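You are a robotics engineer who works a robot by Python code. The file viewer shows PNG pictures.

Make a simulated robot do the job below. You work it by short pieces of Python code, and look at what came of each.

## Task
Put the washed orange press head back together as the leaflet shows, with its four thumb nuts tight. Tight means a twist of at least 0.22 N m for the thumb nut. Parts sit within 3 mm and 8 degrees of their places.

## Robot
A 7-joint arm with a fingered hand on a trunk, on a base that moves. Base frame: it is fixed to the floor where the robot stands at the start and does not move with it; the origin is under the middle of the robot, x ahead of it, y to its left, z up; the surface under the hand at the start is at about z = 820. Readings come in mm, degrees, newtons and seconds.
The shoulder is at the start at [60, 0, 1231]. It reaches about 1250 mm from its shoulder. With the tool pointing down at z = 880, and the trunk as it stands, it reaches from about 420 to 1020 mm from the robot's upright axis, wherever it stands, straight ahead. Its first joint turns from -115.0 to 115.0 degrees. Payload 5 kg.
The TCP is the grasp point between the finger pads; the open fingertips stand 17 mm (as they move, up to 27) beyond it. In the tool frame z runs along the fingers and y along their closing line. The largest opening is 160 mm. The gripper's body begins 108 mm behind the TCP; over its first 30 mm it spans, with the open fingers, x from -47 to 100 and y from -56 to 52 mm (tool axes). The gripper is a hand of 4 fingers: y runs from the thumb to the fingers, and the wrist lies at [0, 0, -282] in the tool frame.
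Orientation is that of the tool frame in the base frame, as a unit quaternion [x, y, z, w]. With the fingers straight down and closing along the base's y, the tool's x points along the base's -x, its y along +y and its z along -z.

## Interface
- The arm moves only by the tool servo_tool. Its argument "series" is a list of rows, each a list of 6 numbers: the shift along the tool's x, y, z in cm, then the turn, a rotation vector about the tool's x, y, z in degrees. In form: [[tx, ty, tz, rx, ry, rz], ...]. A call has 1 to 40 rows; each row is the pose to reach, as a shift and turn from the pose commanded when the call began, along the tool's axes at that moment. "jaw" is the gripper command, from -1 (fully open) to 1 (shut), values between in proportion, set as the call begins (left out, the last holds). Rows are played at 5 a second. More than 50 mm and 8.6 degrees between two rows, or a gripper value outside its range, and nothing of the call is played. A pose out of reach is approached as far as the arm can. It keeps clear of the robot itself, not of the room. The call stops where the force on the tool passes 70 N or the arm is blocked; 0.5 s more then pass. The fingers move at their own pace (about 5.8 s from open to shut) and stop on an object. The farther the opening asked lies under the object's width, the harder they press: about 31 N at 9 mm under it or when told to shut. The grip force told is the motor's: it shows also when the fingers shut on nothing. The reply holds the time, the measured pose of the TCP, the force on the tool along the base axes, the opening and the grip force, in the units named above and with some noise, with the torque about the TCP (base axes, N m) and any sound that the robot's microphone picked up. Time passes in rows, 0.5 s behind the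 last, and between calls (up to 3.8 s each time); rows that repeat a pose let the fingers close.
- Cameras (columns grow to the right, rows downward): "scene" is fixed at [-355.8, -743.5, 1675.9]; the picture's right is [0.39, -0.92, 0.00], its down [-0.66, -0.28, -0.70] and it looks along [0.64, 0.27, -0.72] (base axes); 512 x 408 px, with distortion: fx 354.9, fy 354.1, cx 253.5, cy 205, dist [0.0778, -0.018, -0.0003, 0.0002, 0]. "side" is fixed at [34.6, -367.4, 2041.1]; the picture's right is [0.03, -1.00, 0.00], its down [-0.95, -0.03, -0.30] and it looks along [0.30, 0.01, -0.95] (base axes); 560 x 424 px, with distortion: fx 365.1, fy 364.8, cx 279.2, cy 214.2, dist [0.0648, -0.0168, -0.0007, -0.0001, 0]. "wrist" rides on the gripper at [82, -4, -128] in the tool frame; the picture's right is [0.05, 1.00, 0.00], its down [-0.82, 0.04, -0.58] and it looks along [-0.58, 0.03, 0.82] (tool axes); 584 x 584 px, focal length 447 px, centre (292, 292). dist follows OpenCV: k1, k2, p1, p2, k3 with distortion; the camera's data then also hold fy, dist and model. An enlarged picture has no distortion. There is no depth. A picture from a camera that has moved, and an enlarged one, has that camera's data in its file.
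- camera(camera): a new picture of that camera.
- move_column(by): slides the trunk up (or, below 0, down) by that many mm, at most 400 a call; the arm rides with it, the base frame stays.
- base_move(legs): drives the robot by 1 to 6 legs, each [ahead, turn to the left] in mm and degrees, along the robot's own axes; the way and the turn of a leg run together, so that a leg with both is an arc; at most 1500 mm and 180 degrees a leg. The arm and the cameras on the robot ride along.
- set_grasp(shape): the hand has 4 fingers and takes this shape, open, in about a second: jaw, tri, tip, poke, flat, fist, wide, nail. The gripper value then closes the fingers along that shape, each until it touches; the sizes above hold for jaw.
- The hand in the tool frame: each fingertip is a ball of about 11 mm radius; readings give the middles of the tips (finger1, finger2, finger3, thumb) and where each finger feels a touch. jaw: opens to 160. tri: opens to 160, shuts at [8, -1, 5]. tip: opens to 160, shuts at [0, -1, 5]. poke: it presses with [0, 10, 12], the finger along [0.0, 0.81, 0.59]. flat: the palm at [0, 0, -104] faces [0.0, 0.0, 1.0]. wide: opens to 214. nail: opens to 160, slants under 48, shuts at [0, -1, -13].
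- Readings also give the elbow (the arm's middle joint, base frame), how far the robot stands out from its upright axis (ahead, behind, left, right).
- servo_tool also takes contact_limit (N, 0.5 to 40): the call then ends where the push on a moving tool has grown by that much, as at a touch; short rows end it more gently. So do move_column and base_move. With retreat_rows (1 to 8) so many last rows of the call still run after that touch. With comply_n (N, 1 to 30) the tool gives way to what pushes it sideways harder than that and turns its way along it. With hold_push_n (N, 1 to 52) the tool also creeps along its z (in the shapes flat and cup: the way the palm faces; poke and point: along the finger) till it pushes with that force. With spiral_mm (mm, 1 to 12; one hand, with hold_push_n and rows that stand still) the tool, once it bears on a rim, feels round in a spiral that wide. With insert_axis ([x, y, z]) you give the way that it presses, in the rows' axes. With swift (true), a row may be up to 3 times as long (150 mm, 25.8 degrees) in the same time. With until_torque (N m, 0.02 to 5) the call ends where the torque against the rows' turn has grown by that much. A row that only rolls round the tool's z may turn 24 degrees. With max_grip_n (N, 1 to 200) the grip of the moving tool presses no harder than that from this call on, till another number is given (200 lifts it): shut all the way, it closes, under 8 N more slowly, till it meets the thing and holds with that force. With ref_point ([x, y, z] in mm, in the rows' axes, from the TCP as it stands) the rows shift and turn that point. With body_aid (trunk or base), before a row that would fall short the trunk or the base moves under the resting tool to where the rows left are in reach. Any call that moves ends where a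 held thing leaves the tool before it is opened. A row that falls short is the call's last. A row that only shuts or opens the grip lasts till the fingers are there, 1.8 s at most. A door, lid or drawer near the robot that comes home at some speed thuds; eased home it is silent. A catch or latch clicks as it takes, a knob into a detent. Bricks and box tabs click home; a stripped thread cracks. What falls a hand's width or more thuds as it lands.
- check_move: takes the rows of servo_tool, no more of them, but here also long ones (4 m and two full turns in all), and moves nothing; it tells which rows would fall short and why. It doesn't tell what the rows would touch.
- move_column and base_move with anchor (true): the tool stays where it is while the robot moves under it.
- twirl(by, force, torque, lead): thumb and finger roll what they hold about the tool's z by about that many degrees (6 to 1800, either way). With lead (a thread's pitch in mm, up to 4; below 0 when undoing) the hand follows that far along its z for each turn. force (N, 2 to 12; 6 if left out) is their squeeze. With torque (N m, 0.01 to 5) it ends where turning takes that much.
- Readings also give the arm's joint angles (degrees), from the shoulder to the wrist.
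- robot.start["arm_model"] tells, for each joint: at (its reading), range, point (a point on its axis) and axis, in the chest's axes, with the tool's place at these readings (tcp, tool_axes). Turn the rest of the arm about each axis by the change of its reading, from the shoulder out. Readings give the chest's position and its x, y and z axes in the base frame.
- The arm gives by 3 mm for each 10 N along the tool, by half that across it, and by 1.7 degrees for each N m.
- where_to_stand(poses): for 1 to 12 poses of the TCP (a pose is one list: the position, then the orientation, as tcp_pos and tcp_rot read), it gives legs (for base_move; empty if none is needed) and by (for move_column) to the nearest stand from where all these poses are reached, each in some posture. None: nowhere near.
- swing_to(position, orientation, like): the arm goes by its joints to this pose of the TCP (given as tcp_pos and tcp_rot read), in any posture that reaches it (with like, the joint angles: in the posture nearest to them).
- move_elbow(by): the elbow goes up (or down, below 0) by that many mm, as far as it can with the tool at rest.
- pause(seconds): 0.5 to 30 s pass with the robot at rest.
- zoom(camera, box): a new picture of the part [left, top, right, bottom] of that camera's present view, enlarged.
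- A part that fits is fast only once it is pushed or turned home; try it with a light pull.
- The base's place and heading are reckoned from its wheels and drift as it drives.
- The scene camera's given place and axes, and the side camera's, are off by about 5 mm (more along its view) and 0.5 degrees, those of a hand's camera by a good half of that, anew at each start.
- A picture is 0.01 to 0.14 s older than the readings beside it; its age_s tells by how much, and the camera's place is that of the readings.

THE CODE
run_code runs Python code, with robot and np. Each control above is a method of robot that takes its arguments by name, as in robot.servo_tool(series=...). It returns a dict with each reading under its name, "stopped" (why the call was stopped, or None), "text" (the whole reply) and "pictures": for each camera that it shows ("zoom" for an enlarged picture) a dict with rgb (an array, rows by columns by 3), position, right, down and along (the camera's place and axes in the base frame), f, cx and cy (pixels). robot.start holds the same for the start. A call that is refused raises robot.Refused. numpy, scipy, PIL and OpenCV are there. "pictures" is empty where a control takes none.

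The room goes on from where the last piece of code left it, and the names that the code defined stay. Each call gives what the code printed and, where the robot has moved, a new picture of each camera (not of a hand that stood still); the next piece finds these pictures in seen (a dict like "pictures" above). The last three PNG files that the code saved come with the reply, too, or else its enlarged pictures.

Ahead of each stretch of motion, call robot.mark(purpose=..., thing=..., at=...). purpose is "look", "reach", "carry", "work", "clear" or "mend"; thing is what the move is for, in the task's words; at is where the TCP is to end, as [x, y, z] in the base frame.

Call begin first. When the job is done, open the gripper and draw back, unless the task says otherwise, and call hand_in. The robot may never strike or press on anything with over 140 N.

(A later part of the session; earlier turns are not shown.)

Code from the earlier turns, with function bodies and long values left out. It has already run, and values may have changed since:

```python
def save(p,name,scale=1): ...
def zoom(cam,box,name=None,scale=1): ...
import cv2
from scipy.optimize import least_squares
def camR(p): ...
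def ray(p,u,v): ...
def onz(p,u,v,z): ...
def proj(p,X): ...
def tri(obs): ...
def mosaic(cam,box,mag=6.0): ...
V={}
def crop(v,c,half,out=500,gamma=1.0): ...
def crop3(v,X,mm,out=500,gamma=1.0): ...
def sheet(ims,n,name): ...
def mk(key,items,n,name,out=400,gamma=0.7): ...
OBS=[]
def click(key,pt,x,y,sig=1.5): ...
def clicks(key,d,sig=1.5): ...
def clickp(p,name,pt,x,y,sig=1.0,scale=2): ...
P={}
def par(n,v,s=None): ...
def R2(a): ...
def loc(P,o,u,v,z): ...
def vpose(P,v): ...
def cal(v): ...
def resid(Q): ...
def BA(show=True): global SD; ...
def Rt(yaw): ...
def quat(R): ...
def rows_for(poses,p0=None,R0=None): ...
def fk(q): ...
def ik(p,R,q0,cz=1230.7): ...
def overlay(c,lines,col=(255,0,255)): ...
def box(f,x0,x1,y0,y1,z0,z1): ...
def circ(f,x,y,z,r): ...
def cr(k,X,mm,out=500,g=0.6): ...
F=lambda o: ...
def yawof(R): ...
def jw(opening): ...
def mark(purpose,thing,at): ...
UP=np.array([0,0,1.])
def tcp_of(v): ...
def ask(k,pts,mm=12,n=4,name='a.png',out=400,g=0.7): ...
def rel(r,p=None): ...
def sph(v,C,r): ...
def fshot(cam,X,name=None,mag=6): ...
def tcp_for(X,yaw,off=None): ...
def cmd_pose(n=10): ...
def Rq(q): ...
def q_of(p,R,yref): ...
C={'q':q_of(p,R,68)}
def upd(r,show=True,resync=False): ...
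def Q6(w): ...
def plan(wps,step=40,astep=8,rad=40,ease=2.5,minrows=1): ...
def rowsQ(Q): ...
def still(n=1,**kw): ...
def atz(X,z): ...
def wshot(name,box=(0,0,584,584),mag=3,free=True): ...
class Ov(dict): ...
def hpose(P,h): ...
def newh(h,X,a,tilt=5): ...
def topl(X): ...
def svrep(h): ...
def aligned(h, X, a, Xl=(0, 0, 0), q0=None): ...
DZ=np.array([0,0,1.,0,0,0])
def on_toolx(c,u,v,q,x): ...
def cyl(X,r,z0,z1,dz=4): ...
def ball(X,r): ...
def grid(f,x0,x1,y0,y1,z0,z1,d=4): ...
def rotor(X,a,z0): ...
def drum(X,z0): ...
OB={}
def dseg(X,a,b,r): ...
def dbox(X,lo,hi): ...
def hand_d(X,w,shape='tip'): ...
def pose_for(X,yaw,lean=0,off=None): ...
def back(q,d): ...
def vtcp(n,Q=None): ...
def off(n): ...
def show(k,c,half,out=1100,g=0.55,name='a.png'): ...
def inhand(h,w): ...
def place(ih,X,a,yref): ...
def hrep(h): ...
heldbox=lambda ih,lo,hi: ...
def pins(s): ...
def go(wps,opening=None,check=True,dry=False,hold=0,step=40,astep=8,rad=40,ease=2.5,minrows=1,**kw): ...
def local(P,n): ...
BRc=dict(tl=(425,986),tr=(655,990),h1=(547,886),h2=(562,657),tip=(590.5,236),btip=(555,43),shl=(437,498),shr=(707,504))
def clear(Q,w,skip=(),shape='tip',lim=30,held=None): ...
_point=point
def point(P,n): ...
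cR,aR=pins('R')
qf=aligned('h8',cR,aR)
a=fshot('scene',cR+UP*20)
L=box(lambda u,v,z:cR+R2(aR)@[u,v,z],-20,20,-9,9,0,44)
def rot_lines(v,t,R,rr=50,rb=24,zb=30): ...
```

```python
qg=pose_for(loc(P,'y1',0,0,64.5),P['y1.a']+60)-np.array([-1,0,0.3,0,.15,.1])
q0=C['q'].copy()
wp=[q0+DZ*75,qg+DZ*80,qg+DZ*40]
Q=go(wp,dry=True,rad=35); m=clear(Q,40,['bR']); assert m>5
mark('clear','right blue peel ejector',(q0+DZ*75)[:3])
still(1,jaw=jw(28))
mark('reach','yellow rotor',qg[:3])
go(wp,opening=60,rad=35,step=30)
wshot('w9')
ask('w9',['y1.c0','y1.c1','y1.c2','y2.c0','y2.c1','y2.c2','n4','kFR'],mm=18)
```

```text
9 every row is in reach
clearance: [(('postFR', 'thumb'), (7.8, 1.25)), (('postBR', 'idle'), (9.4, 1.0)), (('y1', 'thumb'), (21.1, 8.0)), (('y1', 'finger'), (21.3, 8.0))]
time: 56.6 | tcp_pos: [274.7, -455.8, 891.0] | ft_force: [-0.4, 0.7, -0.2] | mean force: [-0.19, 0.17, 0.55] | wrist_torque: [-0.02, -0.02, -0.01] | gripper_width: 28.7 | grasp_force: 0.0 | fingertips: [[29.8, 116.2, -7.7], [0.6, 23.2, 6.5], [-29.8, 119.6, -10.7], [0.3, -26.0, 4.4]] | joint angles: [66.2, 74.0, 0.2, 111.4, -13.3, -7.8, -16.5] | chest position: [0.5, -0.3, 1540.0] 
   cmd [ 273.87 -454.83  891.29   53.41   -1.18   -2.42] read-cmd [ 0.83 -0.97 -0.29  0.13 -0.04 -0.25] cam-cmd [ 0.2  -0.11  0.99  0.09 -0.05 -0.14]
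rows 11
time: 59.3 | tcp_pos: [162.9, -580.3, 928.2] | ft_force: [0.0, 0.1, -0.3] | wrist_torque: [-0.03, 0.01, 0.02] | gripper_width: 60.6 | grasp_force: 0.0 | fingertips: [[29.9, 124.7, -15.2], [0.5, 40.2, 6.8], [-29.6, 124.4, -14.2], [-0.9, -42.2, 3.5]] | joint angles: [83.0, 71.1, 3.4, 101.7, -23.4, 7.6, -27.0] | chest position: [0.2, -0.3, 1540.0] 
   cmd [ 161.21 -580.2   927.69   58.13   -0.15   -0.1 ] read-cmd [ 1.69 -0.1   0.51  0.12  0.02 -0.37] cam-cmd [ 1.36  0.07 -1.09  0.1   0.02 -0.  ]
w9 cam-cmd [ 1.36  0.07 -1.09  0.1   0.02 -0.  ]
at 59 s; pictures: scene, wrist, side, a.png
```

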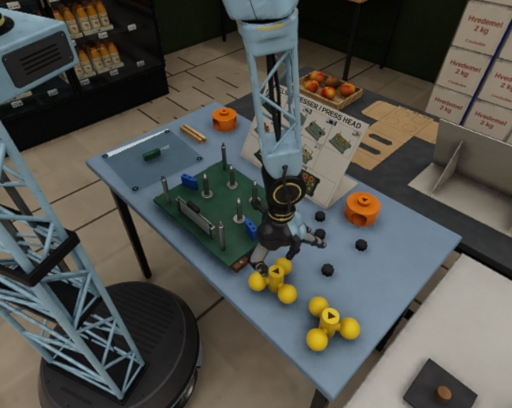

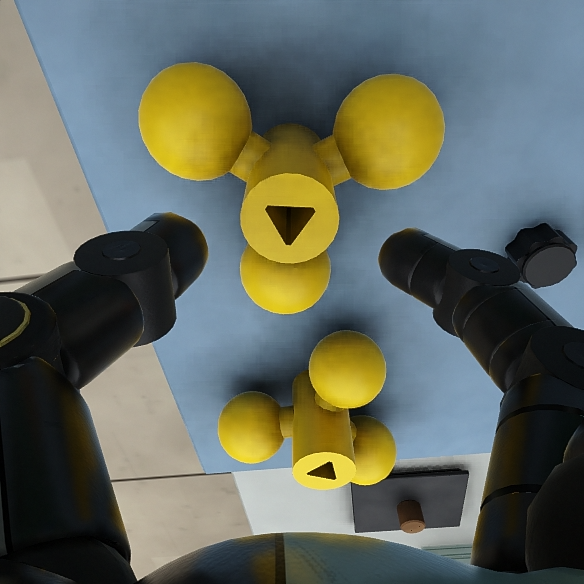

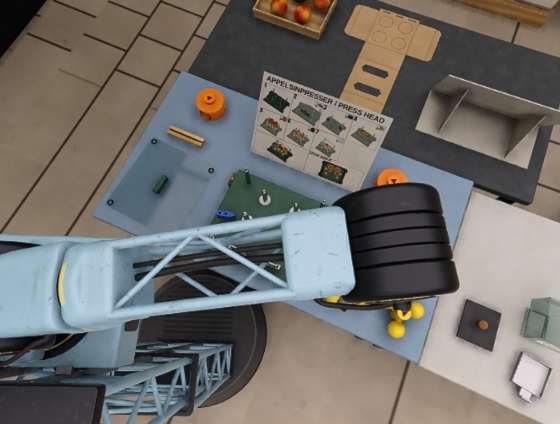

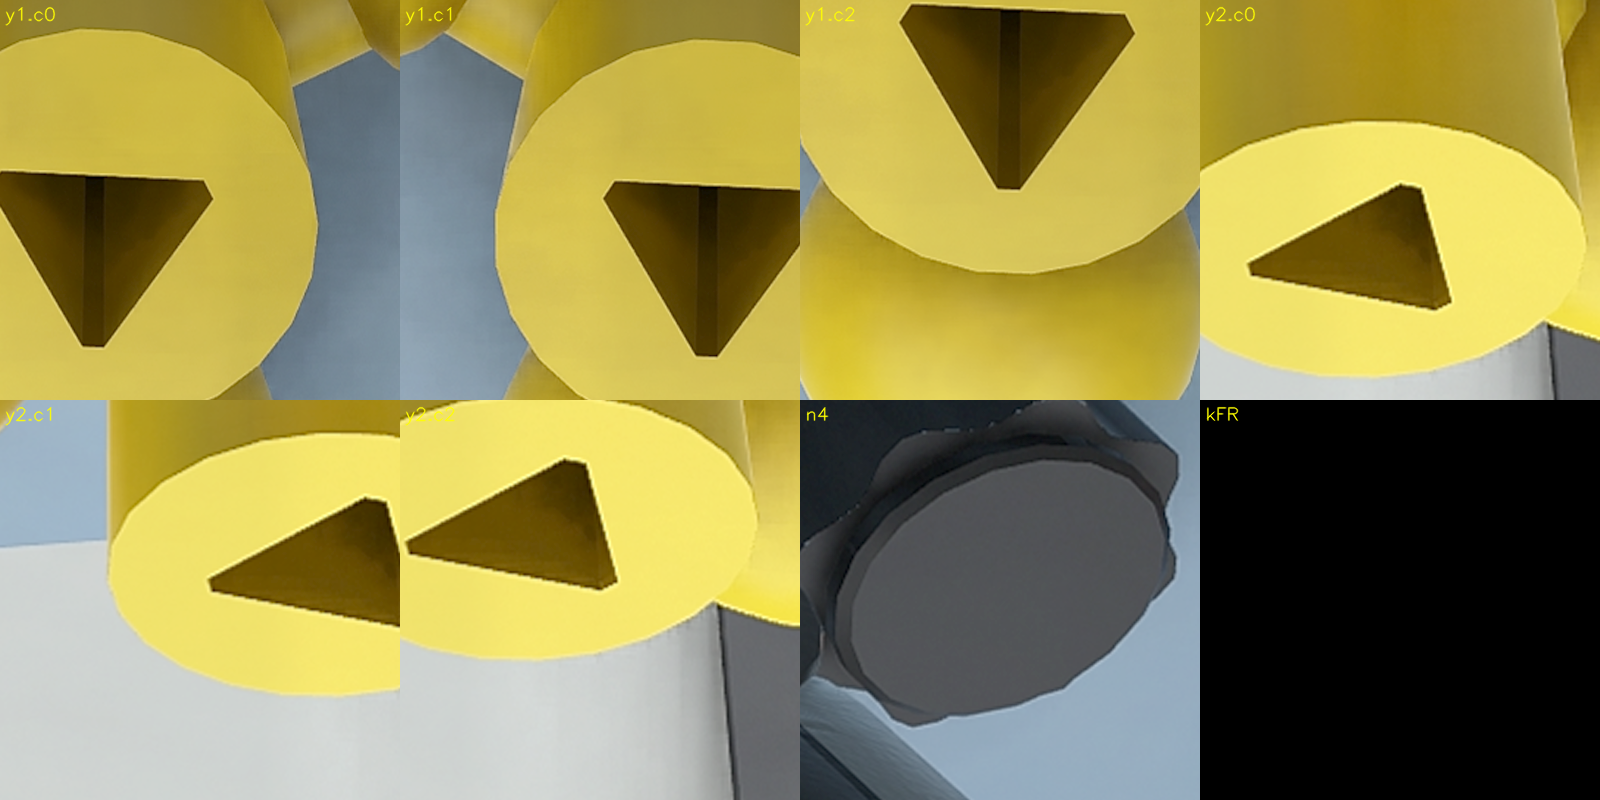

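```python
from scipy.ndimage import map_coordinates, gaussian_filter1d
def snap(k,lines,anchors,mode='ts',rng=(2.0,1.0,0.5),pol=None,dbg=None,minfrac=0.3):
    v=V[k]; c=cal(v); X0=np.mean(anchors,0); pxmm=c['f']/((X0-c['position'])@c['along'])
    U=[];N=[]
    for L in lines:
        uv=proj(c,np.array(L)); t=np.gradient(uv,axis=0); n=np.c_[t[:,1],-t[:,0]]; U.append(uv);N.append(n/np.linalg.norm(n,axis=1)[:,None])
    U=np.vstack(U);N=np.vstack(N); A=proj(c,np.array(anchors)); c0=proj(c,X0); N*=np.sign(((U-c0)*N).sum(1))[:,None]
    H,W=v['rgb'].shape[:2]; ok=(U[:,0]>12)&(U[:,0]<W-12)&(U[:,1]>12)&(U[:,1]<H-12); n0=len(U); U=U[ok];N=N[ok]
    if len(U)<n0*minfrac: return None
    sc=np.linalg.norm(U-c0,axis=1).mean()
    def B(Z):
        d=(Z-c0)/sc; o=np.ones(len(Z)); z=0*o
        b=[np.c_[o,z],np.c_[z,o]]
        if mode in('ts','tsr'): b+=[d]
        if mode=='tsr': b+=[np.c_[-d[:,1],d[:,0]]]
        if mode=='aff': b+=[np.c_[d[:,0],z],np.c_[d[:,1],z],np.c_[z,d[:,0]],np.c_[z,d[:,1]]]
        return np.stack(b,-1)
    BU=B(U); J=np.einsum('ni,nik->nk',N,BU); x=np.zeros(J.shape[1])
    if 'g' not in v: v['g']=cv2.GaussianBlur(np.sqrt(v['rgb'].astype(np.float32)+2),(0,0),0.7)
    for r in rng:
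        s=np.arange(-max(r*pxmm,2.5),max(r*pxmm,2.5)+.01,.25); Z=(U+BU@x)[:,None]+s[None,:,None]*N[:,None]
        I=np.stack([map_coordinates(v['g'][...,ch],[Z[...,1]-.5,Z[...,0]-.5],order=1,mode='nearest') for ch in range(3)],-1)
        G=gaussian_filter1d(I,2.5,axis=1,order=1,mode='nearest')
        G=np.linalg.norm(G,axis=2) if pol is None else (G@np.array(pol)).clip(0)
        j=G.argmax(1); g=G.max(1); y=s[j]+J@x; w0=(g>0.25*np.percentile(g,75))&(j>1)&(j<len(s)-2)
        x=least_squares(lambda x:np.r_[(J@x-y)*w0,1e-2*x],x,loss='soft_l1',f_scale=0.3).x
        x=least_squares(lambda x:np.r_[(J@x-y)*w0,1e-2*x],x,loss='cauchy',f_scale=0.5).x
    e=J@x-y; inl=w0&(np.abs(e)<max(1,0.15*pxmm)); A2=A+B(A)@x
    if dbg is not None:
        half=sc*1.5+8; im=crop(v,c0,half,300,0.7)['rgb'].copy()
        for p_,i_ in zip(U+N*y[:,None],inl): cv2.circle(im,tuple(((p_-c0+half)*150/half).astype(int).tolist()),1,(0,255,0) if i_ else (255,0,0),-1)
        for p_ in A2: cv2.drawMarker(im,tuple(((p_-c0+half)*150/half).astype(int).tolist()),(255,0,255),0,10)
        dbg.append(im)
    return dict(uv=A2,frac=inl.sum()/n0,shift=x[:2]/pxmm,scale=1+x[2]/sc if len(x)>2 else 1,pxmm=pxmm)
def addobs(k,names,s,sig=0.12,minfrac=0.35):
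    if s is None: return False
    good=s['frac']>=minfrac; print(' ',k,names[0],'frac %.2f'%s['frac'],'shift',s['shift'],'scale %.3f'%s['scale'],'' if good else 'SKIPPED')
    if good:
        v=V[k]
        for n,uv in zip(names,s['uv']):
            OBS[:]=[o for o in OBS if o[:2]!=(k,n)]; OBS.append((k,n,(uv[0]-v['cx'])/v['f'],(uv[1]-v['cy'])/v['f'],max(sig*s['pxmm'],0.3)/v['f']))
    return good
_local2=local;_point2=point
def local(P,n):
    o,_,s=n.partition('.')
    if o in('y1','y2') and s[0]=='b': return R2(120*int(s[1]))[:,0]*P['yr']+UP*P['yz']
    return _local2(P,n)
def point(P,n):
    if ':' not in n and n[:4] in('y1.b','y2.b'): return loc(P,n[:2],*local(P,n))
    return _point2(P,n)
par('yr',50);par('yz',30)
def frame(o):
    if ':' in o: t,R=hpose(P,o.split(':')[0])
    else: t,R=loc(P,o,0,0,0),R2(P[o+'.a'])
    return lambda x,y,z:t+R@np.array([x,y,z],float)
def auto_tri(k,o,dbg,rng=(2,1,.5)):
    f=frame(o); z=P['hy' if o[-2]=='y' else 'ho']
    L=[[f(*(R2(60+120*i)@[6.45,t,z])) for t in np.linspace(-7,7,20)] for i in range(3)]
    ns=[f'{o}.c{i}' for i in range(3)]; return addobs(k,ns,snap(k,L,[point(P,n) for n in ns],'aff',rng,(1,1,0),dbg),minfrac=0.75)
def auto_rotor(k,o,dbg,rng=(3,1.5,.6)):
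    auto_tri(k,o,dbg)
    for i in range(3):
        X=point(P,f'{o}.b{i}'); addobs(k,[f'{o}.b{i}'],snap(k,sph(V[k],X,24.8),[X],'ts',rng,(-.5,-.3,1),dbg),0.15,0.45)
def auto_disc(k,n,r,dbg,rng=(1.6,.8,.4),pol=(-1,-1,-1),minfrac=0.45):
    X=point(P,n); return addobs(k,[n],snap(k,circ(lambda x,y,z:X+[x,y,z],0,0,0,r),[X],'ts',rng,pol,dbg),minfrac=minfrac)
clicks('w9',{'y1.c0':[(208,190)],'y1.c1':[(608,190)],'y1.c2':[(1009,189)],'y2.c0':[(1411,185)],'y2.c1':[(210,584)],'y2.c2':[(610,586)],'n4':[(1008,591,3)]})
BA(False); dbg=[]
for k in('w9','sd0','sc0'):
    for o in('y1','y2'): auto_rotor(k,o,dbg)
sheet(dbg,6,'a.png'); BA(False); print(off('w9'),P['yr'],P['yz'],P['rh'],P['hy'],P['y1.a'],P['y2.a'])
```

```text
rms 0.47919568334014545
  out ('sc2', 'h2:sv.bR') [-2.59  0.24]
  w9 y1.c0 frac 1.00 shift [0.03 0.02] scale 0.999 
  w9 y1.b0 frac 0.82 shift [-0.42 -0.09] scale 0.984 
  w9 y1.b1 frac 0.79 shift [ 0.37 -0.27] scale 0.984 
  w9 y1.b2 frac 0.66 shift [-0.15 -0.77] scale 0.988 
  w9 y2.c0 frac 1.00 shift [-0.03  0.08] scale 0.998 
  w9 y2.b0 frac 0.70 shift [-0.13 -0.65] scale 0.995 
  w9 y2.b1 frac 0.74 shift [-0.01 -1.09] scale 0.991 
  w9 y2.b2 frac 0.57 shift [-0.62 -0.76] scale 0.998 
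  sd0 y1.c0 frac 1.00 shift [ 0.01 -0.01] scale 0.969 
  sd0 y1.b0 frac 0.87 shift [-0.15  0.19] scale 0.978 
  sd0 y1.b1 frac 1.00 shift [-0.32  0.09] scale 0.976 
  sd0 y1.b2 frac 0.87 shift [-0.29  0.24] scale 0.978 
  sd0 y2.c0 frac 1.00 shift [-0.06  0.07] scale 0.978 
  sd0 y2.b0 frac 0.93 shift [-0.33 -0.13] scale 0.976 
  sd0 y2.b1 frac 0.92 shift [-0.56  0.  ] scale 0.976 
  sd0 y2.b2 frac 0.80 shift [-0.5   0.28] scale 0.979 
  sc0 y1.c0 frac 1.00 shift [-0.09 -0.08] scale 0.983 
  sc0 y1.b0 frac 0.70 shift [-0.07  0.78] scale 0.981 
  sc0 y1.b1 frac 0.90 shift [-0.17  0.54] scale 0.978 
  sc0 y1.b2 frac 0.95 shift [-0.2   0.63] scale 0.980 
  sc0 y2.c0 frac 1.00 shift [-0.03 -0.17] scale 0.985 
  sc0 y2.b0 frac 0.75 shift [-0.1   0.45] scale 0.983 
  sc0 y2.b1 frac 0.97 shift [-0.38  0.42] scale 0.981 
  sc0 y2.b2 frac 0.87 shift [-0.3  0.7] scale 0.983 
rms 0.5112427103637345
  out ('sc2', 'h2:sv.bR') [-2.58  0.23]
[ 0.73  0.07 -0.15  0.09  0.03  0.01] 49.98604807185865 28.78024226242816 11.030106618363545 71.50683429811939 -1.9056317361899353 43.04340418919208
at 59 s; pictures: a.png
```

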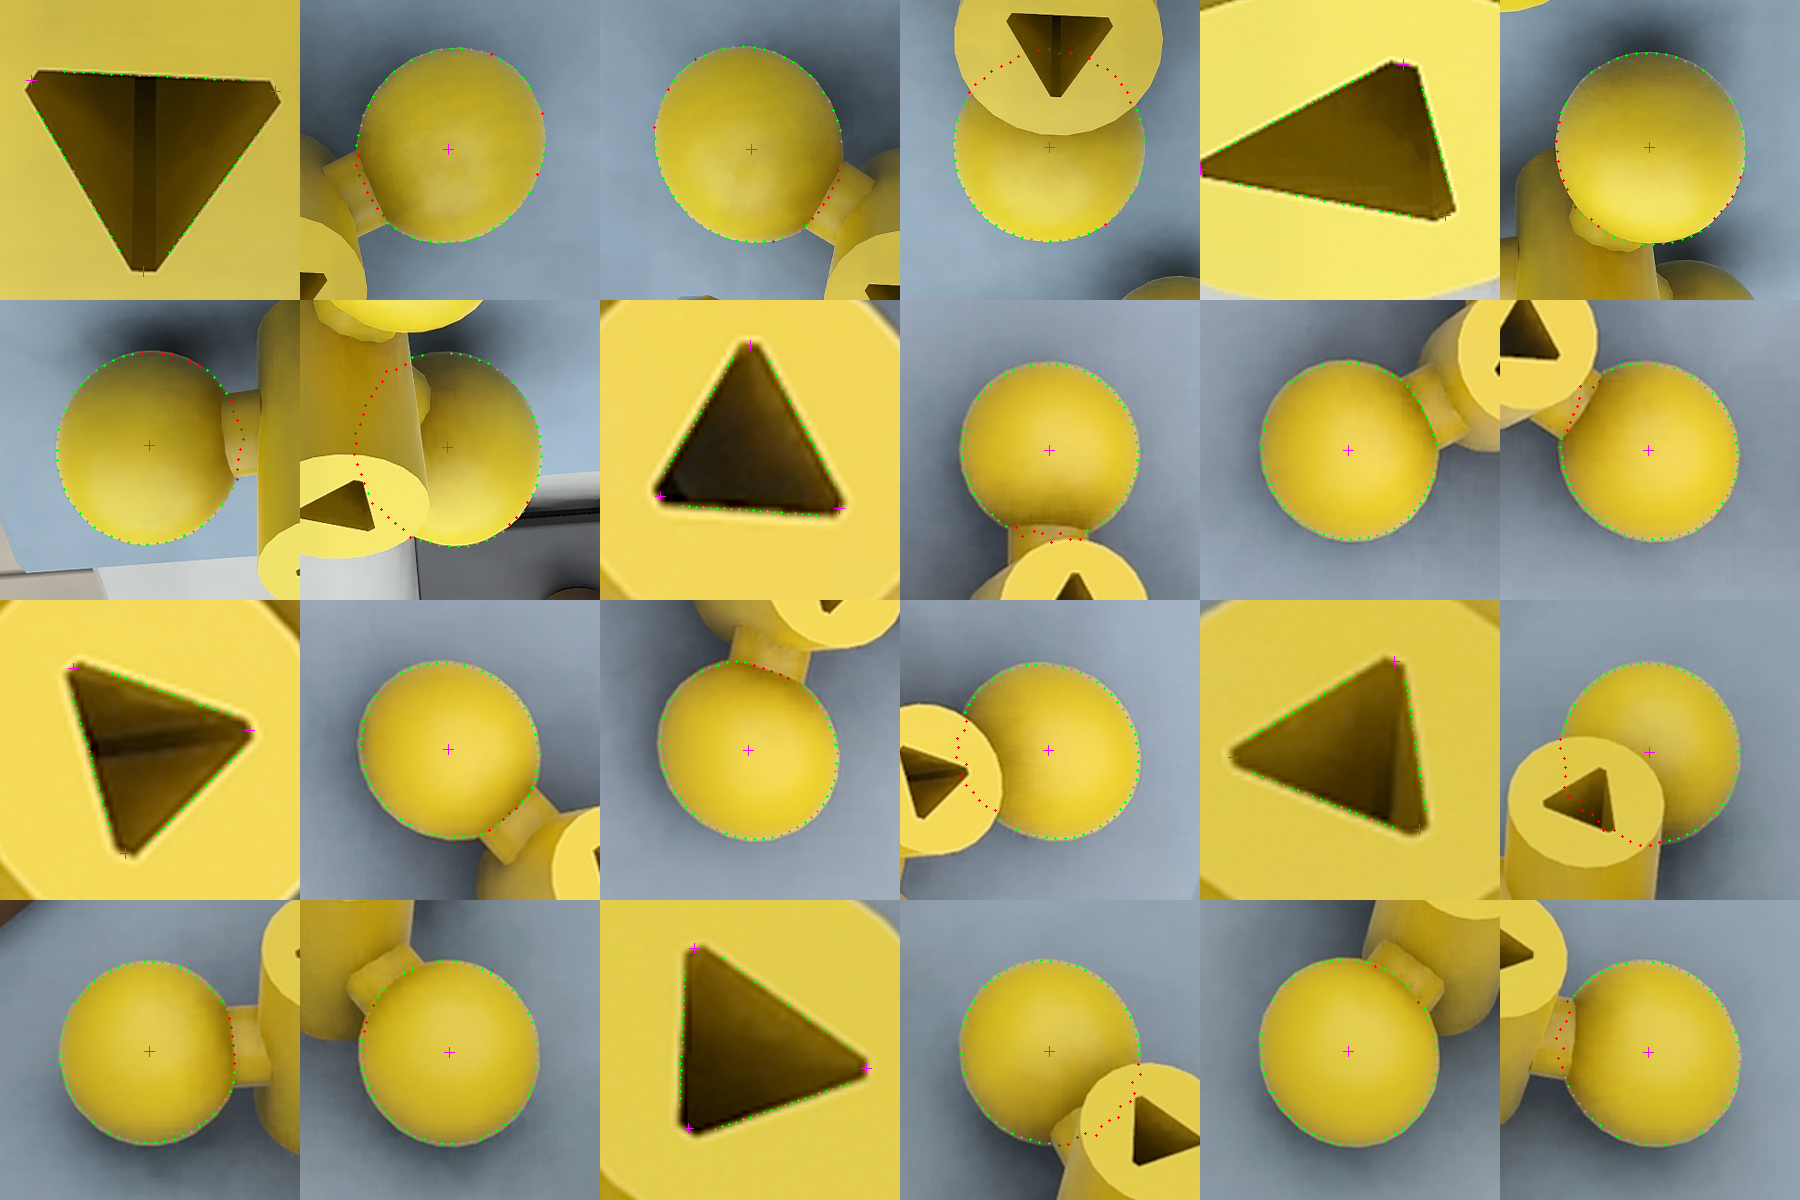

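```python
qg=pose_for(loc(P,'y1',0,0,63.3),P['y1.a']+60)-off('w9')
mark('reach','yellow rotor',qg[:3])
go([qg],opening=50,step=12)
still(1,jaw=1,max_grip_n=15)
wshot('w10',(90,60,490,420),2.5)
newh('h10',loc(P,'y1',0,0,0),P['y1.a']); dbg=[]
auto_rotor('w10','h10:y1',dbg); BA(False); auto_rotor('w10','h10:y1',dbg); BA(False); hrep('h10'); sheet(dbg,4,'a.png')
```

```text
rows 6
time: 60.9 | tcp_pos: [159.3, -579.8, 888.5] | ft_force: [0.8, 0.9, 0.4] | wrist_torque: [0.02, -0.01, 0.01] | gripper_width: 50.0 | grasp_force: 0.1 | fingertips: [[29.9, 124.7, -15.2], [0.7, 35.4, 5.6], [-30.4, 124.8, -15.0], [0.0, -37.2, 3.8]] | joint angles: [82.9, 75.6, 2.9, 98.2, -23.5, 6.5, -27.1] | chest position: [0.4, -0.3, 1540.0] 
   cmd [ 159.7  -580.28  886.94   58.     -0.03   -0.01] read-cmd [-0.4   0.48  1.56  0.25 -0.1  -0.46] cam-cmd [ 0.65 -0.21 -0.5   0.3  -0.16 -0.14]
time: 62.4 | tcp_pos: [159.4, -579.9, 888.4] | ft_force: [1.1, 0.1, 0.1] | mean force: [0.09, 0.3, 0.01] | wrist_torque: [0.02, 0.02, 0.01] | gripper_width: 36.5 | grasp_force: 15.3 | fingertips: [[30.7, 112.4, -5.2], [0.2, 27.9, 6.5], [-30.5, 112.4, -4.6], [0.3, -29.5, 4.3]] | touch: [-, [0.5, 19.8, 6.1], -, [-0.2, -20.0, 3.7]] | joint angles: [82.9, 75.6, 2.9, 98.2, -23.5, 6.4, -27.1] | chest position: [0.4, -0.4, 1540.0] 
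   cmd [ 159.7  -580.28  886.94   58.     -0.03   -0.01] read-cmd [-0.3   0.38  1.46  0.25 -0.1  -0.46] cam-cmd [ 0.75 -0.36 -0.58  0.3  -0.18 -0.14]
w10 cam-cmd [ 0.75 -0.36 -0.58  0.3  -0.18 -0.14]
  w10 h10:y1.c0 frac 1.00 shift [ 0.58 -0.86] scale 1.002 
  w10 h10:y1.b0 frac 0.77 shift [ 0.62 -0.84] scale 0.995 
  w10 h10:y1.b1 frac 0.75 shift [ 0.76 -0.76] scale 0.991 
  w10 h10:y1.b2 frac 0.59 shift [ 0.8  -0.94] scale 0.993 
rms 0.5064910127120494
  out ('sc2', 'h2:sv.bR') [-2.58  0.23]
  w10 h10:y1.c0 frac 1.00 shift [-0.  0.] scale 1.004 
  w10 h10:y1.b0 frac 0.77 shift [-0.02  0.  ] scale 0.995 
  w10 h10:y1.b1 frac 0.75 shift [-0.02  0.02] scale 0.993 
  w10 h10:y1.b2 frac 0.59 shift [-0.01  0.  ] scale 0.994 
rms 0.5064974681538772
  out ('sc2', 'h2:sv.bR') [-2.58  0.23]
h10 at [ 160.94 -580.02  817.78] plate [309.5  -84.07  -0.71] a -1.80±0.16 tilt [-0.05 -0.14] ± [0.18 0.17]
at 62 s; pictures: scene, wrist, side, a.png
```

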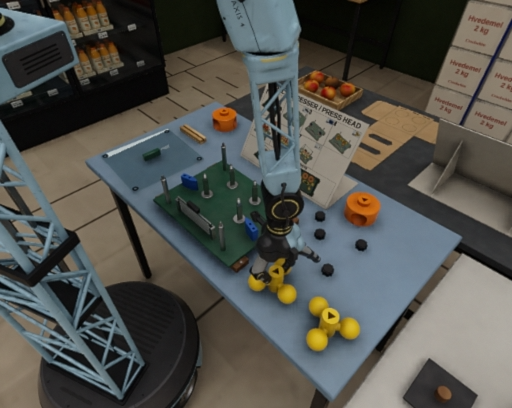

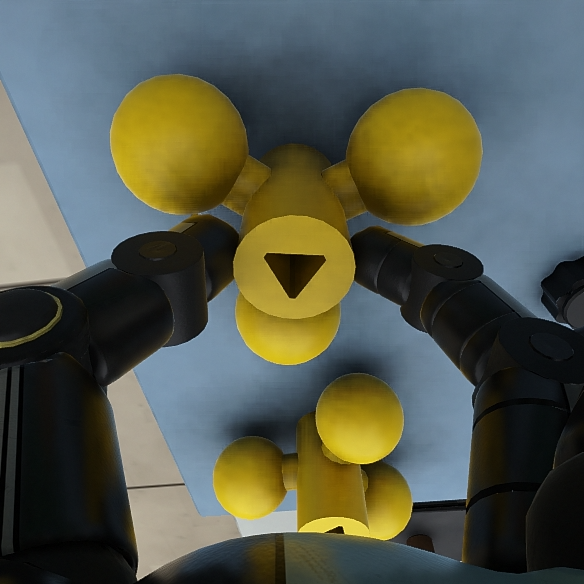

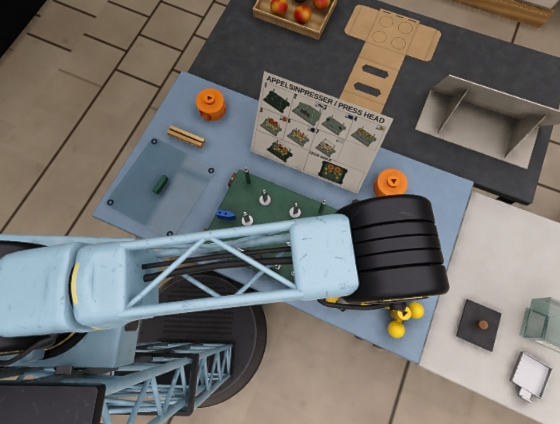

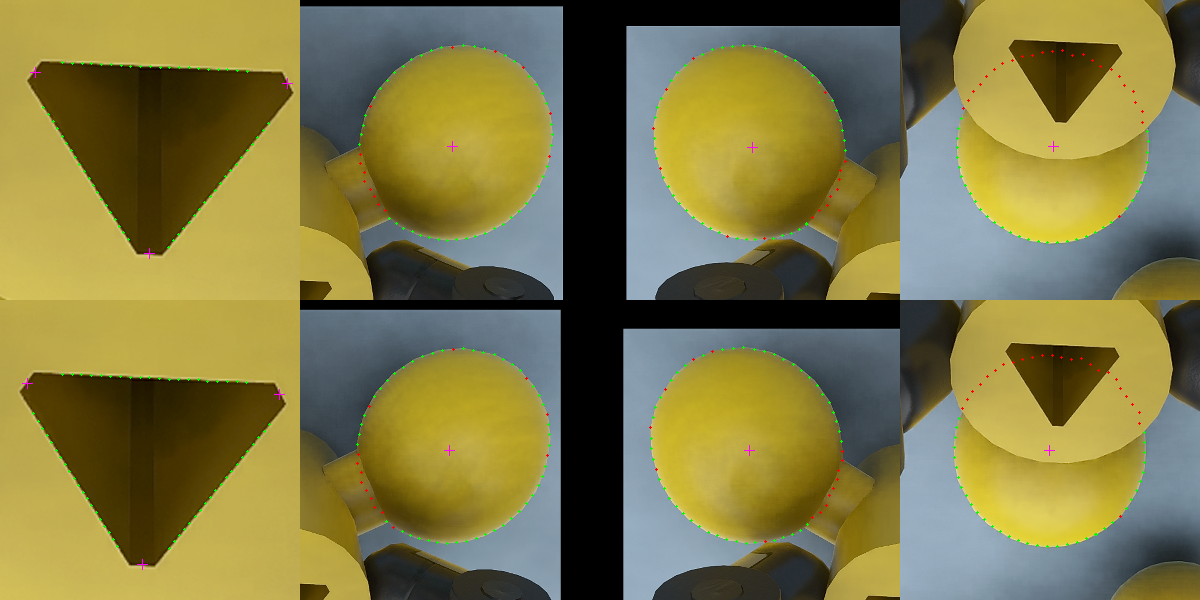

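```python
ih=inhand('h10','w10')
def heldrotor(ih):
    def f(Y):
        Z=(Y-ih[0])@ih[1]; d=[np.linalg.norm(Z-local(P,f'y1.b{i}'),axis=1)-24.7 for i in range(3)]
        d.append(dbox(np.c_[np.hypot(Z[:,0],Z[:,1]),Z[:,2]],[-20,0],[20,72])); return np.min(d,0)
    return f
XS=point(P,'sFR.col'); aS=P['sFR.a']-120
qf=place(ih,XS,aS,-7)-np.array([-0.3,0,0.5,0.1,.1,.1]); print(qf)
q0=C['q'].copy()
wp=[q0+DZ*160,qf+DZ*128,qf+DZ*96]
Q=go(wp,dry=True,rad=[50,25]); m=clear(Q,40,['y1'],held=heldrotor(ih)); assert m>6
mark('carry','yellow rotor',qf[:3])
go(wp,step=30,astep=7,rad=[50,25])
def predict(h,w,ih):
    q=vtcp(w); t=q[:3]+Rq(q)@ih[0]; R=Rq(q)@ih[1]; newh(h,t,yawof(R)); return t
wshot('w11'); t=predict('h11','w11',ih); fshot('scene',t+UP*20,'sc11'); fshot('side',t+UP*20,'sd11')
dbg=[]; auto_rotor('w11','h11:y1',dbg); auto_rotor('sc11','h11:y1',dbg); auto_rotor('sd11','h11:y1',dbg)
for n,r_ in(('postFR',2.3),('kFR',3.9),('sBR.top',2.5)): auto_disc('w11',n,r_,dbg)
sheet(dbg,4,'a.png'); sheet([cr('sc11',t,90,700),cr('sd11',t,90,700)],2,'b.png')
```

```text
[ 317.74 -395.96  926.14   -6.78   -0.18    0.04]
14 every row is in reach
clearance: [(('sFR', 'held'), (9.0, 13.0))]
rows 17
time: 66.2 | tcp_pos: [319.0, -396.3, 1021.8] | ft_force: [0.8, 0.9, -1.9] | wrist_torque: [0.0, -0.01, 0.02] | gripper_width: 36.5 | grasp_force: 15.1 | fingertips: [[29.9, 100.2, 3.3], [0.2, 27.9, 6.5], [-30.1, 100.4, 2.7], [0.3, -29.5, 4.3]] | touch: [-, [0.0, 20.1, 6.0], -, [0.3, -19.9, 3.4]] | joint angles: [57.8, 58.2, 0.9, 123.9, 19.0, -2.2, 20.4] | chest position: [0.8, 0.2, 1540.0] 
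   cmd [ 317.74 -395.96 1022.14   -6.78   -0.18    0.04] read-cmd [ 1.26 -0.34 -0.34  0.13  0.17 -0.27] cam-cmd [ 1.24 -0.54  1.2   0.22  0.23 -0.09]
w11 cam-cmd [ 1.24 -0.54  1.2   0.22  0.23 -0.09]
  w11 h11:y1.c0 frac 1.00 shift [0.19 0.19] scale 1.001 
  w11 h11:y1.b0 frac 0.70 shift [0.07 0.05] scale 0.997 
  w11 h11:y1.b1 frac 0.59 shift [0.15 0.22] scale 1.001 
  w11 h11:y1.b2 frac 0.46 shift [ 0.16 -0.03] scale 0.992 
  sc11 h11:y1.c0 frac 1.00 shift [-0.15  0.96] scale 0.986 
  sc11 h11:y1.b0 frac 0.36 shift [ 0.79 -0.22] scale 1.050 SKIPPED
  sc11 h11:y1.b1 frac 0.44 shift [-0.03  1.05] scale 0.984 SKIPPED
  sc11 h11:y1.b2 frac 0.90 shift [-0.37  1.38] scale 0.981 
  sd11 h11:y1.c0 frac 0.27 shift [-1.01  1.93] scale 0.674 SKIPPED
  sd11 h11:y1.b0 frac 0.26 shift [-0.2   0.11] scale 0.979 SKIPPED
  sd11 h11:y1.b1 frac 0.36 shift [0.64 1.12] scale 1.022 SKIPPED
  sd11 h11:y1.b2 frac 0.95 shift [-0.31  0.54] scale 0.978 
  w11 postFR frac 0.55 shift [0.53 0.66] scale 0.934 
  w11 kFR frac 0.33 shift [ 0.33 -0.23] scale 1.057 SKIPPED
at 66 s; pictures: scene, wrist, side, a.png, b.png
```

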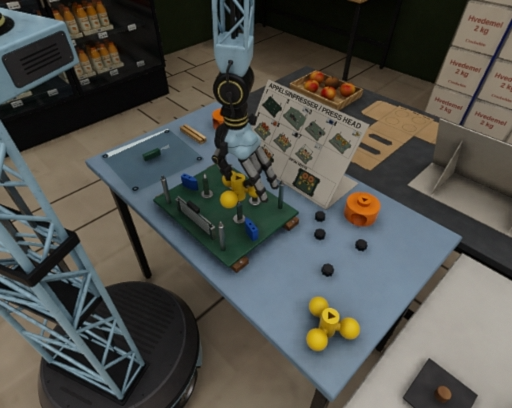

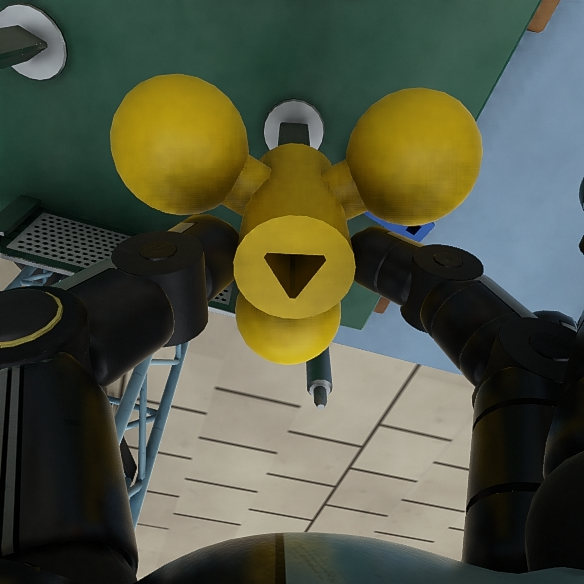

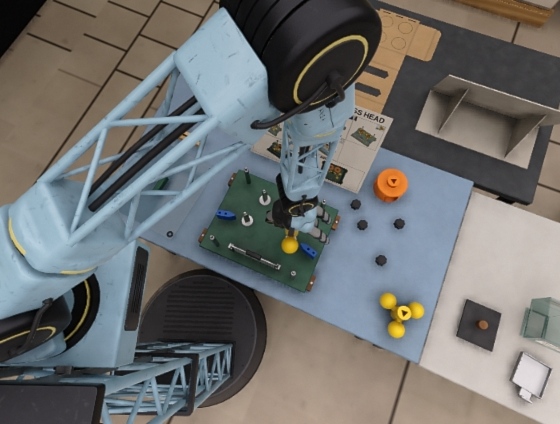

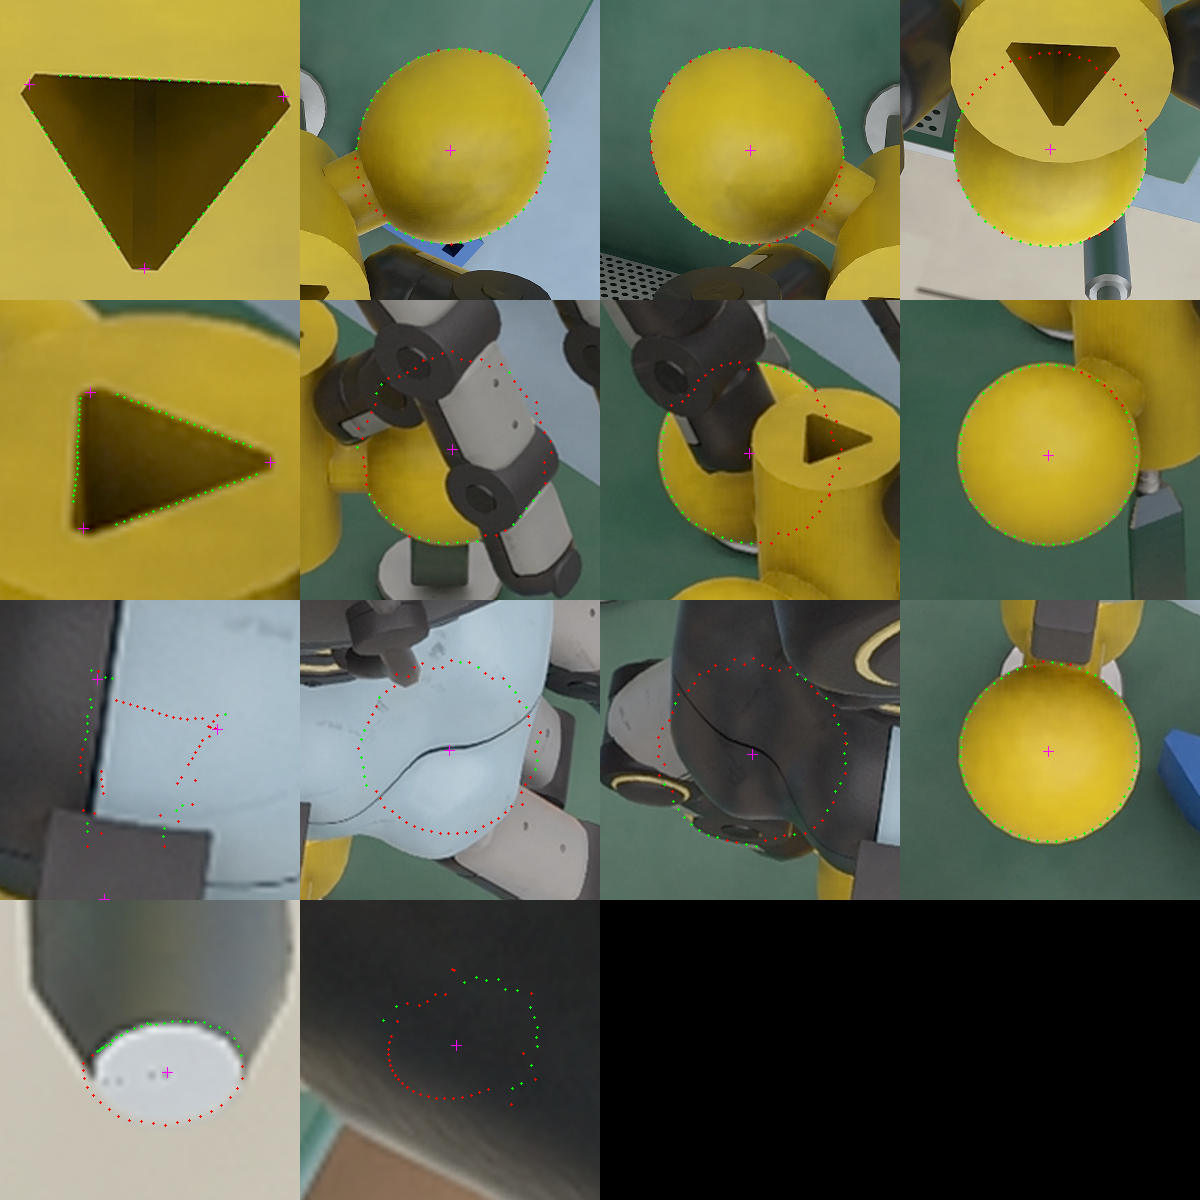

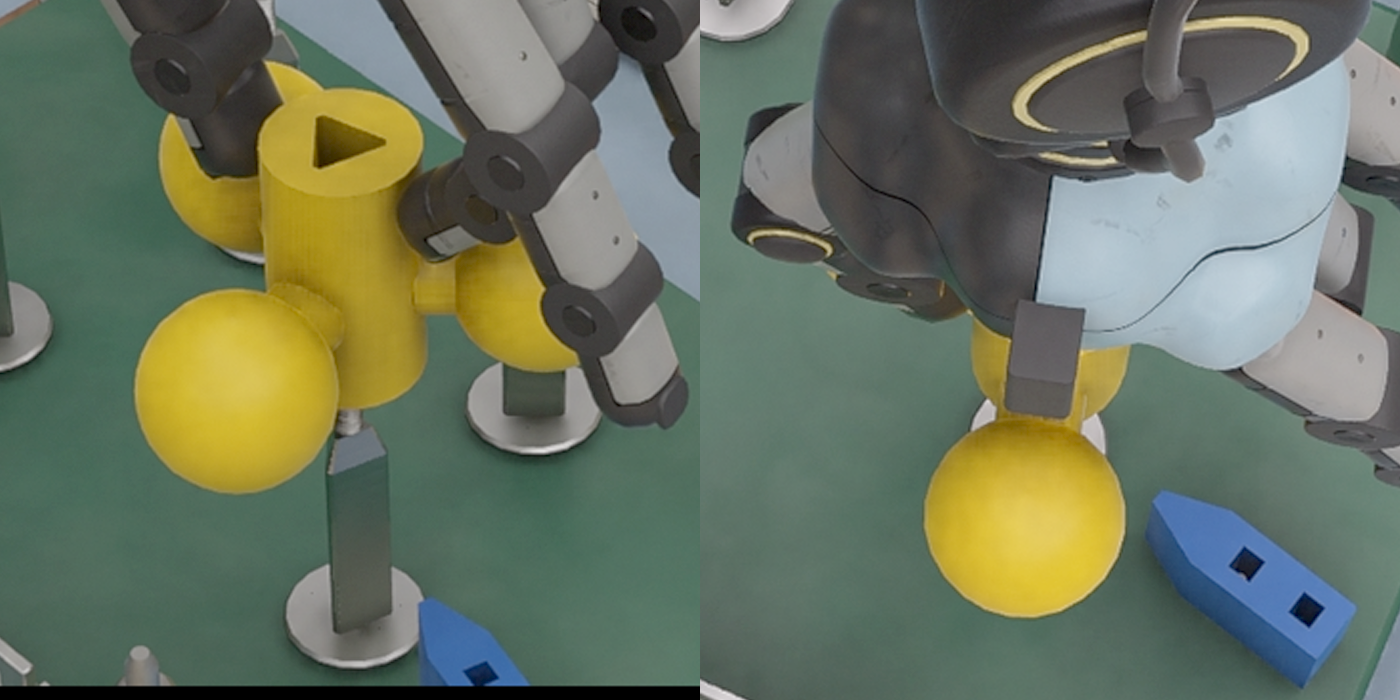

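```python
dbg=[]
for n in('sFR.col','sFL.col'): auto_disc('w11',n,17.9,dbg,rng=(2,1,.5))
for n in('sFR.col','sFL.col','sBL.col','sBR.col'): auto_disc('sd0',n,17.9,dbg)
BA(False); hrep('h11'); sheet(dbg,3,'b.png')
XS=point(P,'sFR.col'); aS=P['sFR.a']-120; qf=aligned('h11',XS,aS); print(XS,aS,off('w11'),qf-C['q'])
assert np.abs((qf-C['q'])[[0,1,3,4,5]]).max()<3
mark('carry','yellow rotor',qf[:3])
go([qf+DZ*92,qf-DZ*3],step=5,astep=3,rad=1,ease=0,contact_limit=7)
a=fshot('scene',XS+UP*30)
save(overlay(cr(a,XS+UP*30,85,900),rot_lines(a,XS,R2(aS),50,24.5,28.8)),'a.png')
```

```text
w11 sFR.col frac 0.71 shift [0.38 0.04] scale 1.059 
  w11 sFL.col frac 0.61 shift [-0.09 -0.03] scale 1.056 
  sd0 sFR.col frac 0.86 shift [-0.    0.16] scale 1.061 
  sd0 sFL.col frac 0.78 shift [0.11 0.21] scale 1.065 
  sd0 sBL.col frac 0.67 shift [0.14 0.17] scale 1.065 
  sd0 sBR.col frac 0.73 shift [-0.01  0.24] scale 1.064 
rms 0.518251760953497
  out ('sc2', 'h2:sv.bR') [-2.55  0.23]
h11 at [ 319.64 -396.12  953.71] plate [ 79.57  -5.5  135.14] a -66.68±0.11 tilt [ 0.14 -0.08] ± [0.12 0.15]
[ 318.11 -396.01  858.05] -66.76258075500621 [ 1.12 -0.33  0.29  0.18  0.26 -0.06] [ -1.44   0.28 -95.66  -0.08  -0.14   0.08]
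rows 20
time: 71.0 | tcp_pos: [316.6, -397.0, 926.3] | ft_force: [3.5, 0.0, 0.7] | wrist_torque: [0.0, -0.01, -0.01] | gripper_width: 36.7 | grasp_force: 15.5 | fingertips: [[29.9, 100.2, 3.3], [0.2, 27.9, 6.5], [-30.1, 100.4, 2.7], [0.3, -30.1, 4.4]] | touch: [-, [0.0, 19.7, 5.9], -, [-0.2, -19.7, 2.7]] | joint angles: [58.9, 69.8, 2.0, 116.9, 18.5, -7.2, 20.5] | chest position: [0.7, -0.1, 1540.0] | stopped in row 20: the force on the tool changed by as much as was asked; the commanded pose now lies on the row's line, as far along as the tool got 
   cmd [ 316.04 -395.52  927.76   -6.8    -0.18    0.05] read-cmd [ 0.56 -1.48 -1.46 -0.31 -0.15  0.2 ] cam-cmd [ 0.83 -1.14 -0.44 -0.2   0.05  0.25]
   on line [ 316.3  -395.68  927.74   -6.87   -0.32    0.12]
at 71 s; pictures: scene, wrist, side, b.png, a.png
```

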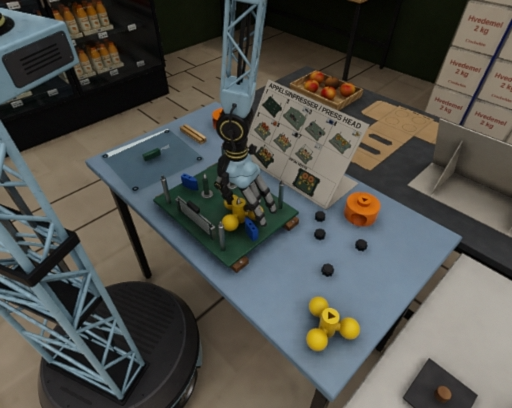

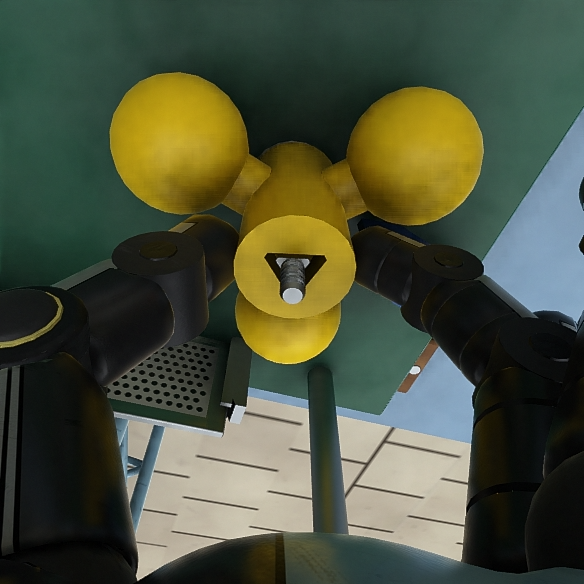

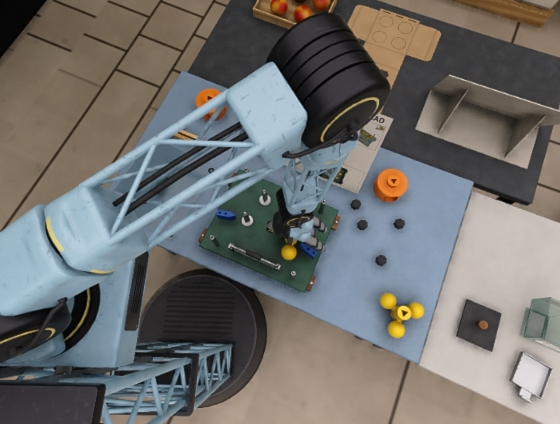

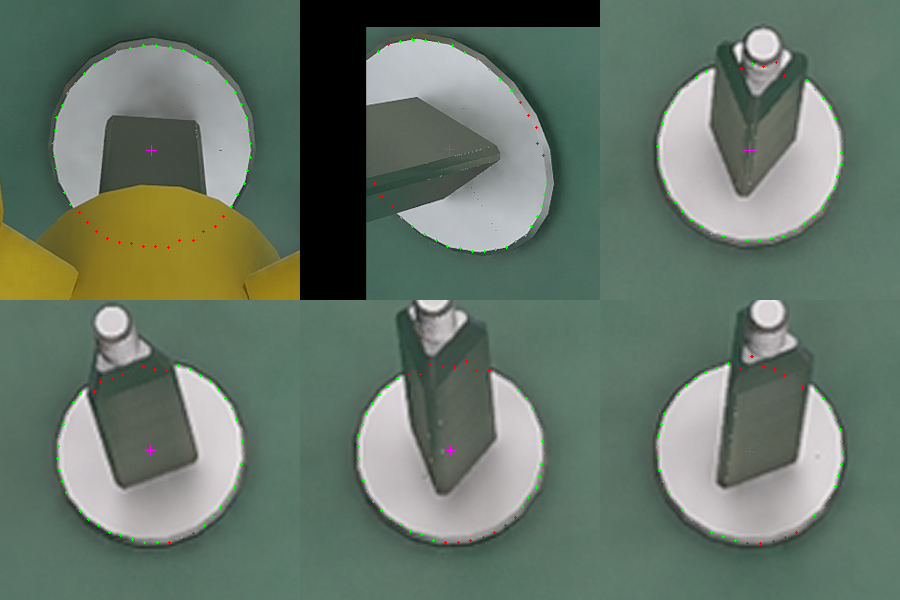

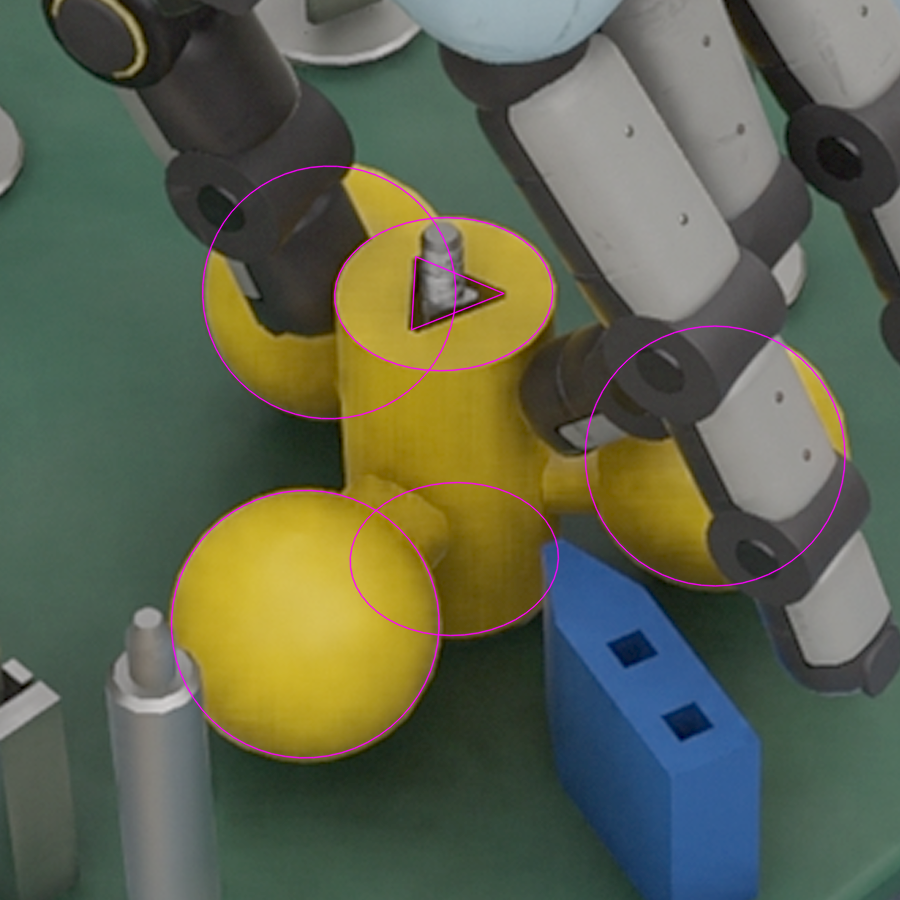

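```python
def rotor(X,a,z0): return np.vstack([cyl(X,20,z0,z0+72)]+[ball(atz(X,P['zt']+z0+28.8)+50*R2(a+120*k)[:,0],24.5) for k in range(3)])
OB['y1']=rotor(XS,aS,39.5)
qg=pose_for(loc(P,'y2',0,0,63.3),P['y2.a'])
q0=C['q'].copy()
wp=[q0+DZ*105,qg+DZ*125,qg+DZ*40]
Q=go(wp,dry=True,rad=35); m=clear(Q,60,['y1','sFR']); assert m>5
mark('clear','yellow rotor',(q0+DZ*105)[:3])
still(1,jaw=jw(50))
mark('reach','second yellow rotor',qg[:3])
go(wp,opening=60,rad=35)
wshot('w12',(90,0,490,400),2.5); dbg=[]; auto_rotor('w12','y2',dbg); sheet(dbg,4,'a.png')
```

```text
17 every row is in reach
clearance: [(('y2', 'finger'), (24.7, 16.0)), (('bR', 'finger'), (25.1, 0.0)), (('y2', 'thumb'), (25.4, 16.0)), (('bR', 'idle'), (25.6, 0.0))]
time: 72.9 | tcp_pos: [316.9, -397.3, 926.4] | ft_force: [0.2, 0.3, -0.9] | mean force: [0.35, 0.07, 0.0] | wrist_torque: [0.0, 0.04, -0.03] | gripper_width: 50.3 | grasp_force: 0.0 | fingertips: [[30.7, 121.4, -11.8], [0.0, 34.6, 6.4], [-30.0, 122.5, -12.2], [0.7, -37.5, 4.3]] | joint angles: [58.8, 69.8, 2.0, 116.8, 18.6, -7.0, 20.5] | chest position: [0.5, -0.2, 1540.0] 
   cmd [ 316.3  -395.68  927.74   -6.87   -0.32    0.12] read-cmd [ 0.6  -1.62 -1.34 -0.24  0.11  0.24] cam-cmd [ 0.82 -1.33 -0.43 -0.13  0.22  0.24]
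rows 17
time: 76.8 | tcp_pos: [95.4, -742.8, 927.5] | ft_force: [-0.3, 0.5, 0.5] | wrist_torque: [0.03, 0.03, 0.0] | gripper_width: 59.7 | grasp_force: 0.0 | fingertips: [[30.2, 122.2, -13.2], [0.1, 39.9, 5.8], [-29.5, 123.1, -12.5], [0.1, -42.2, 3.9]] | joint angles: [91.8, 78.3, 7.0, 75.1, -14.8, 27.7, -30.1] | chest position: [0.5, -0.3, 1540.0] 
   cmd [  95.04 -742.68  926.87   43.04    0.      0.  ] read-cmd [ 0.36 -0.12  0.63 -0.23  0.26 -0.02] cam-cmd [-2.57 -0.23 -0.04 -0.22  0.21  0.14]
w12 cam-cmd [-2.57 -0.23 -0.04 -0.22  0.21  0.14]
  w12 y2.c0 frac 1.00 shift [-0.82  1.48] scale 0.990 
  w12 y2.b0 frac 0.59 shift [-0.8   2.13] scale 0.983 
  w12 y2.b1 frac 0.56 shift [-0.51  1.57] scale 0.986 
  w12 y2.b2 frac 0.54 shift [-1.09  1.58] scale 0.986
at 77 s; pictures: scene, wrist, side, a.png
```

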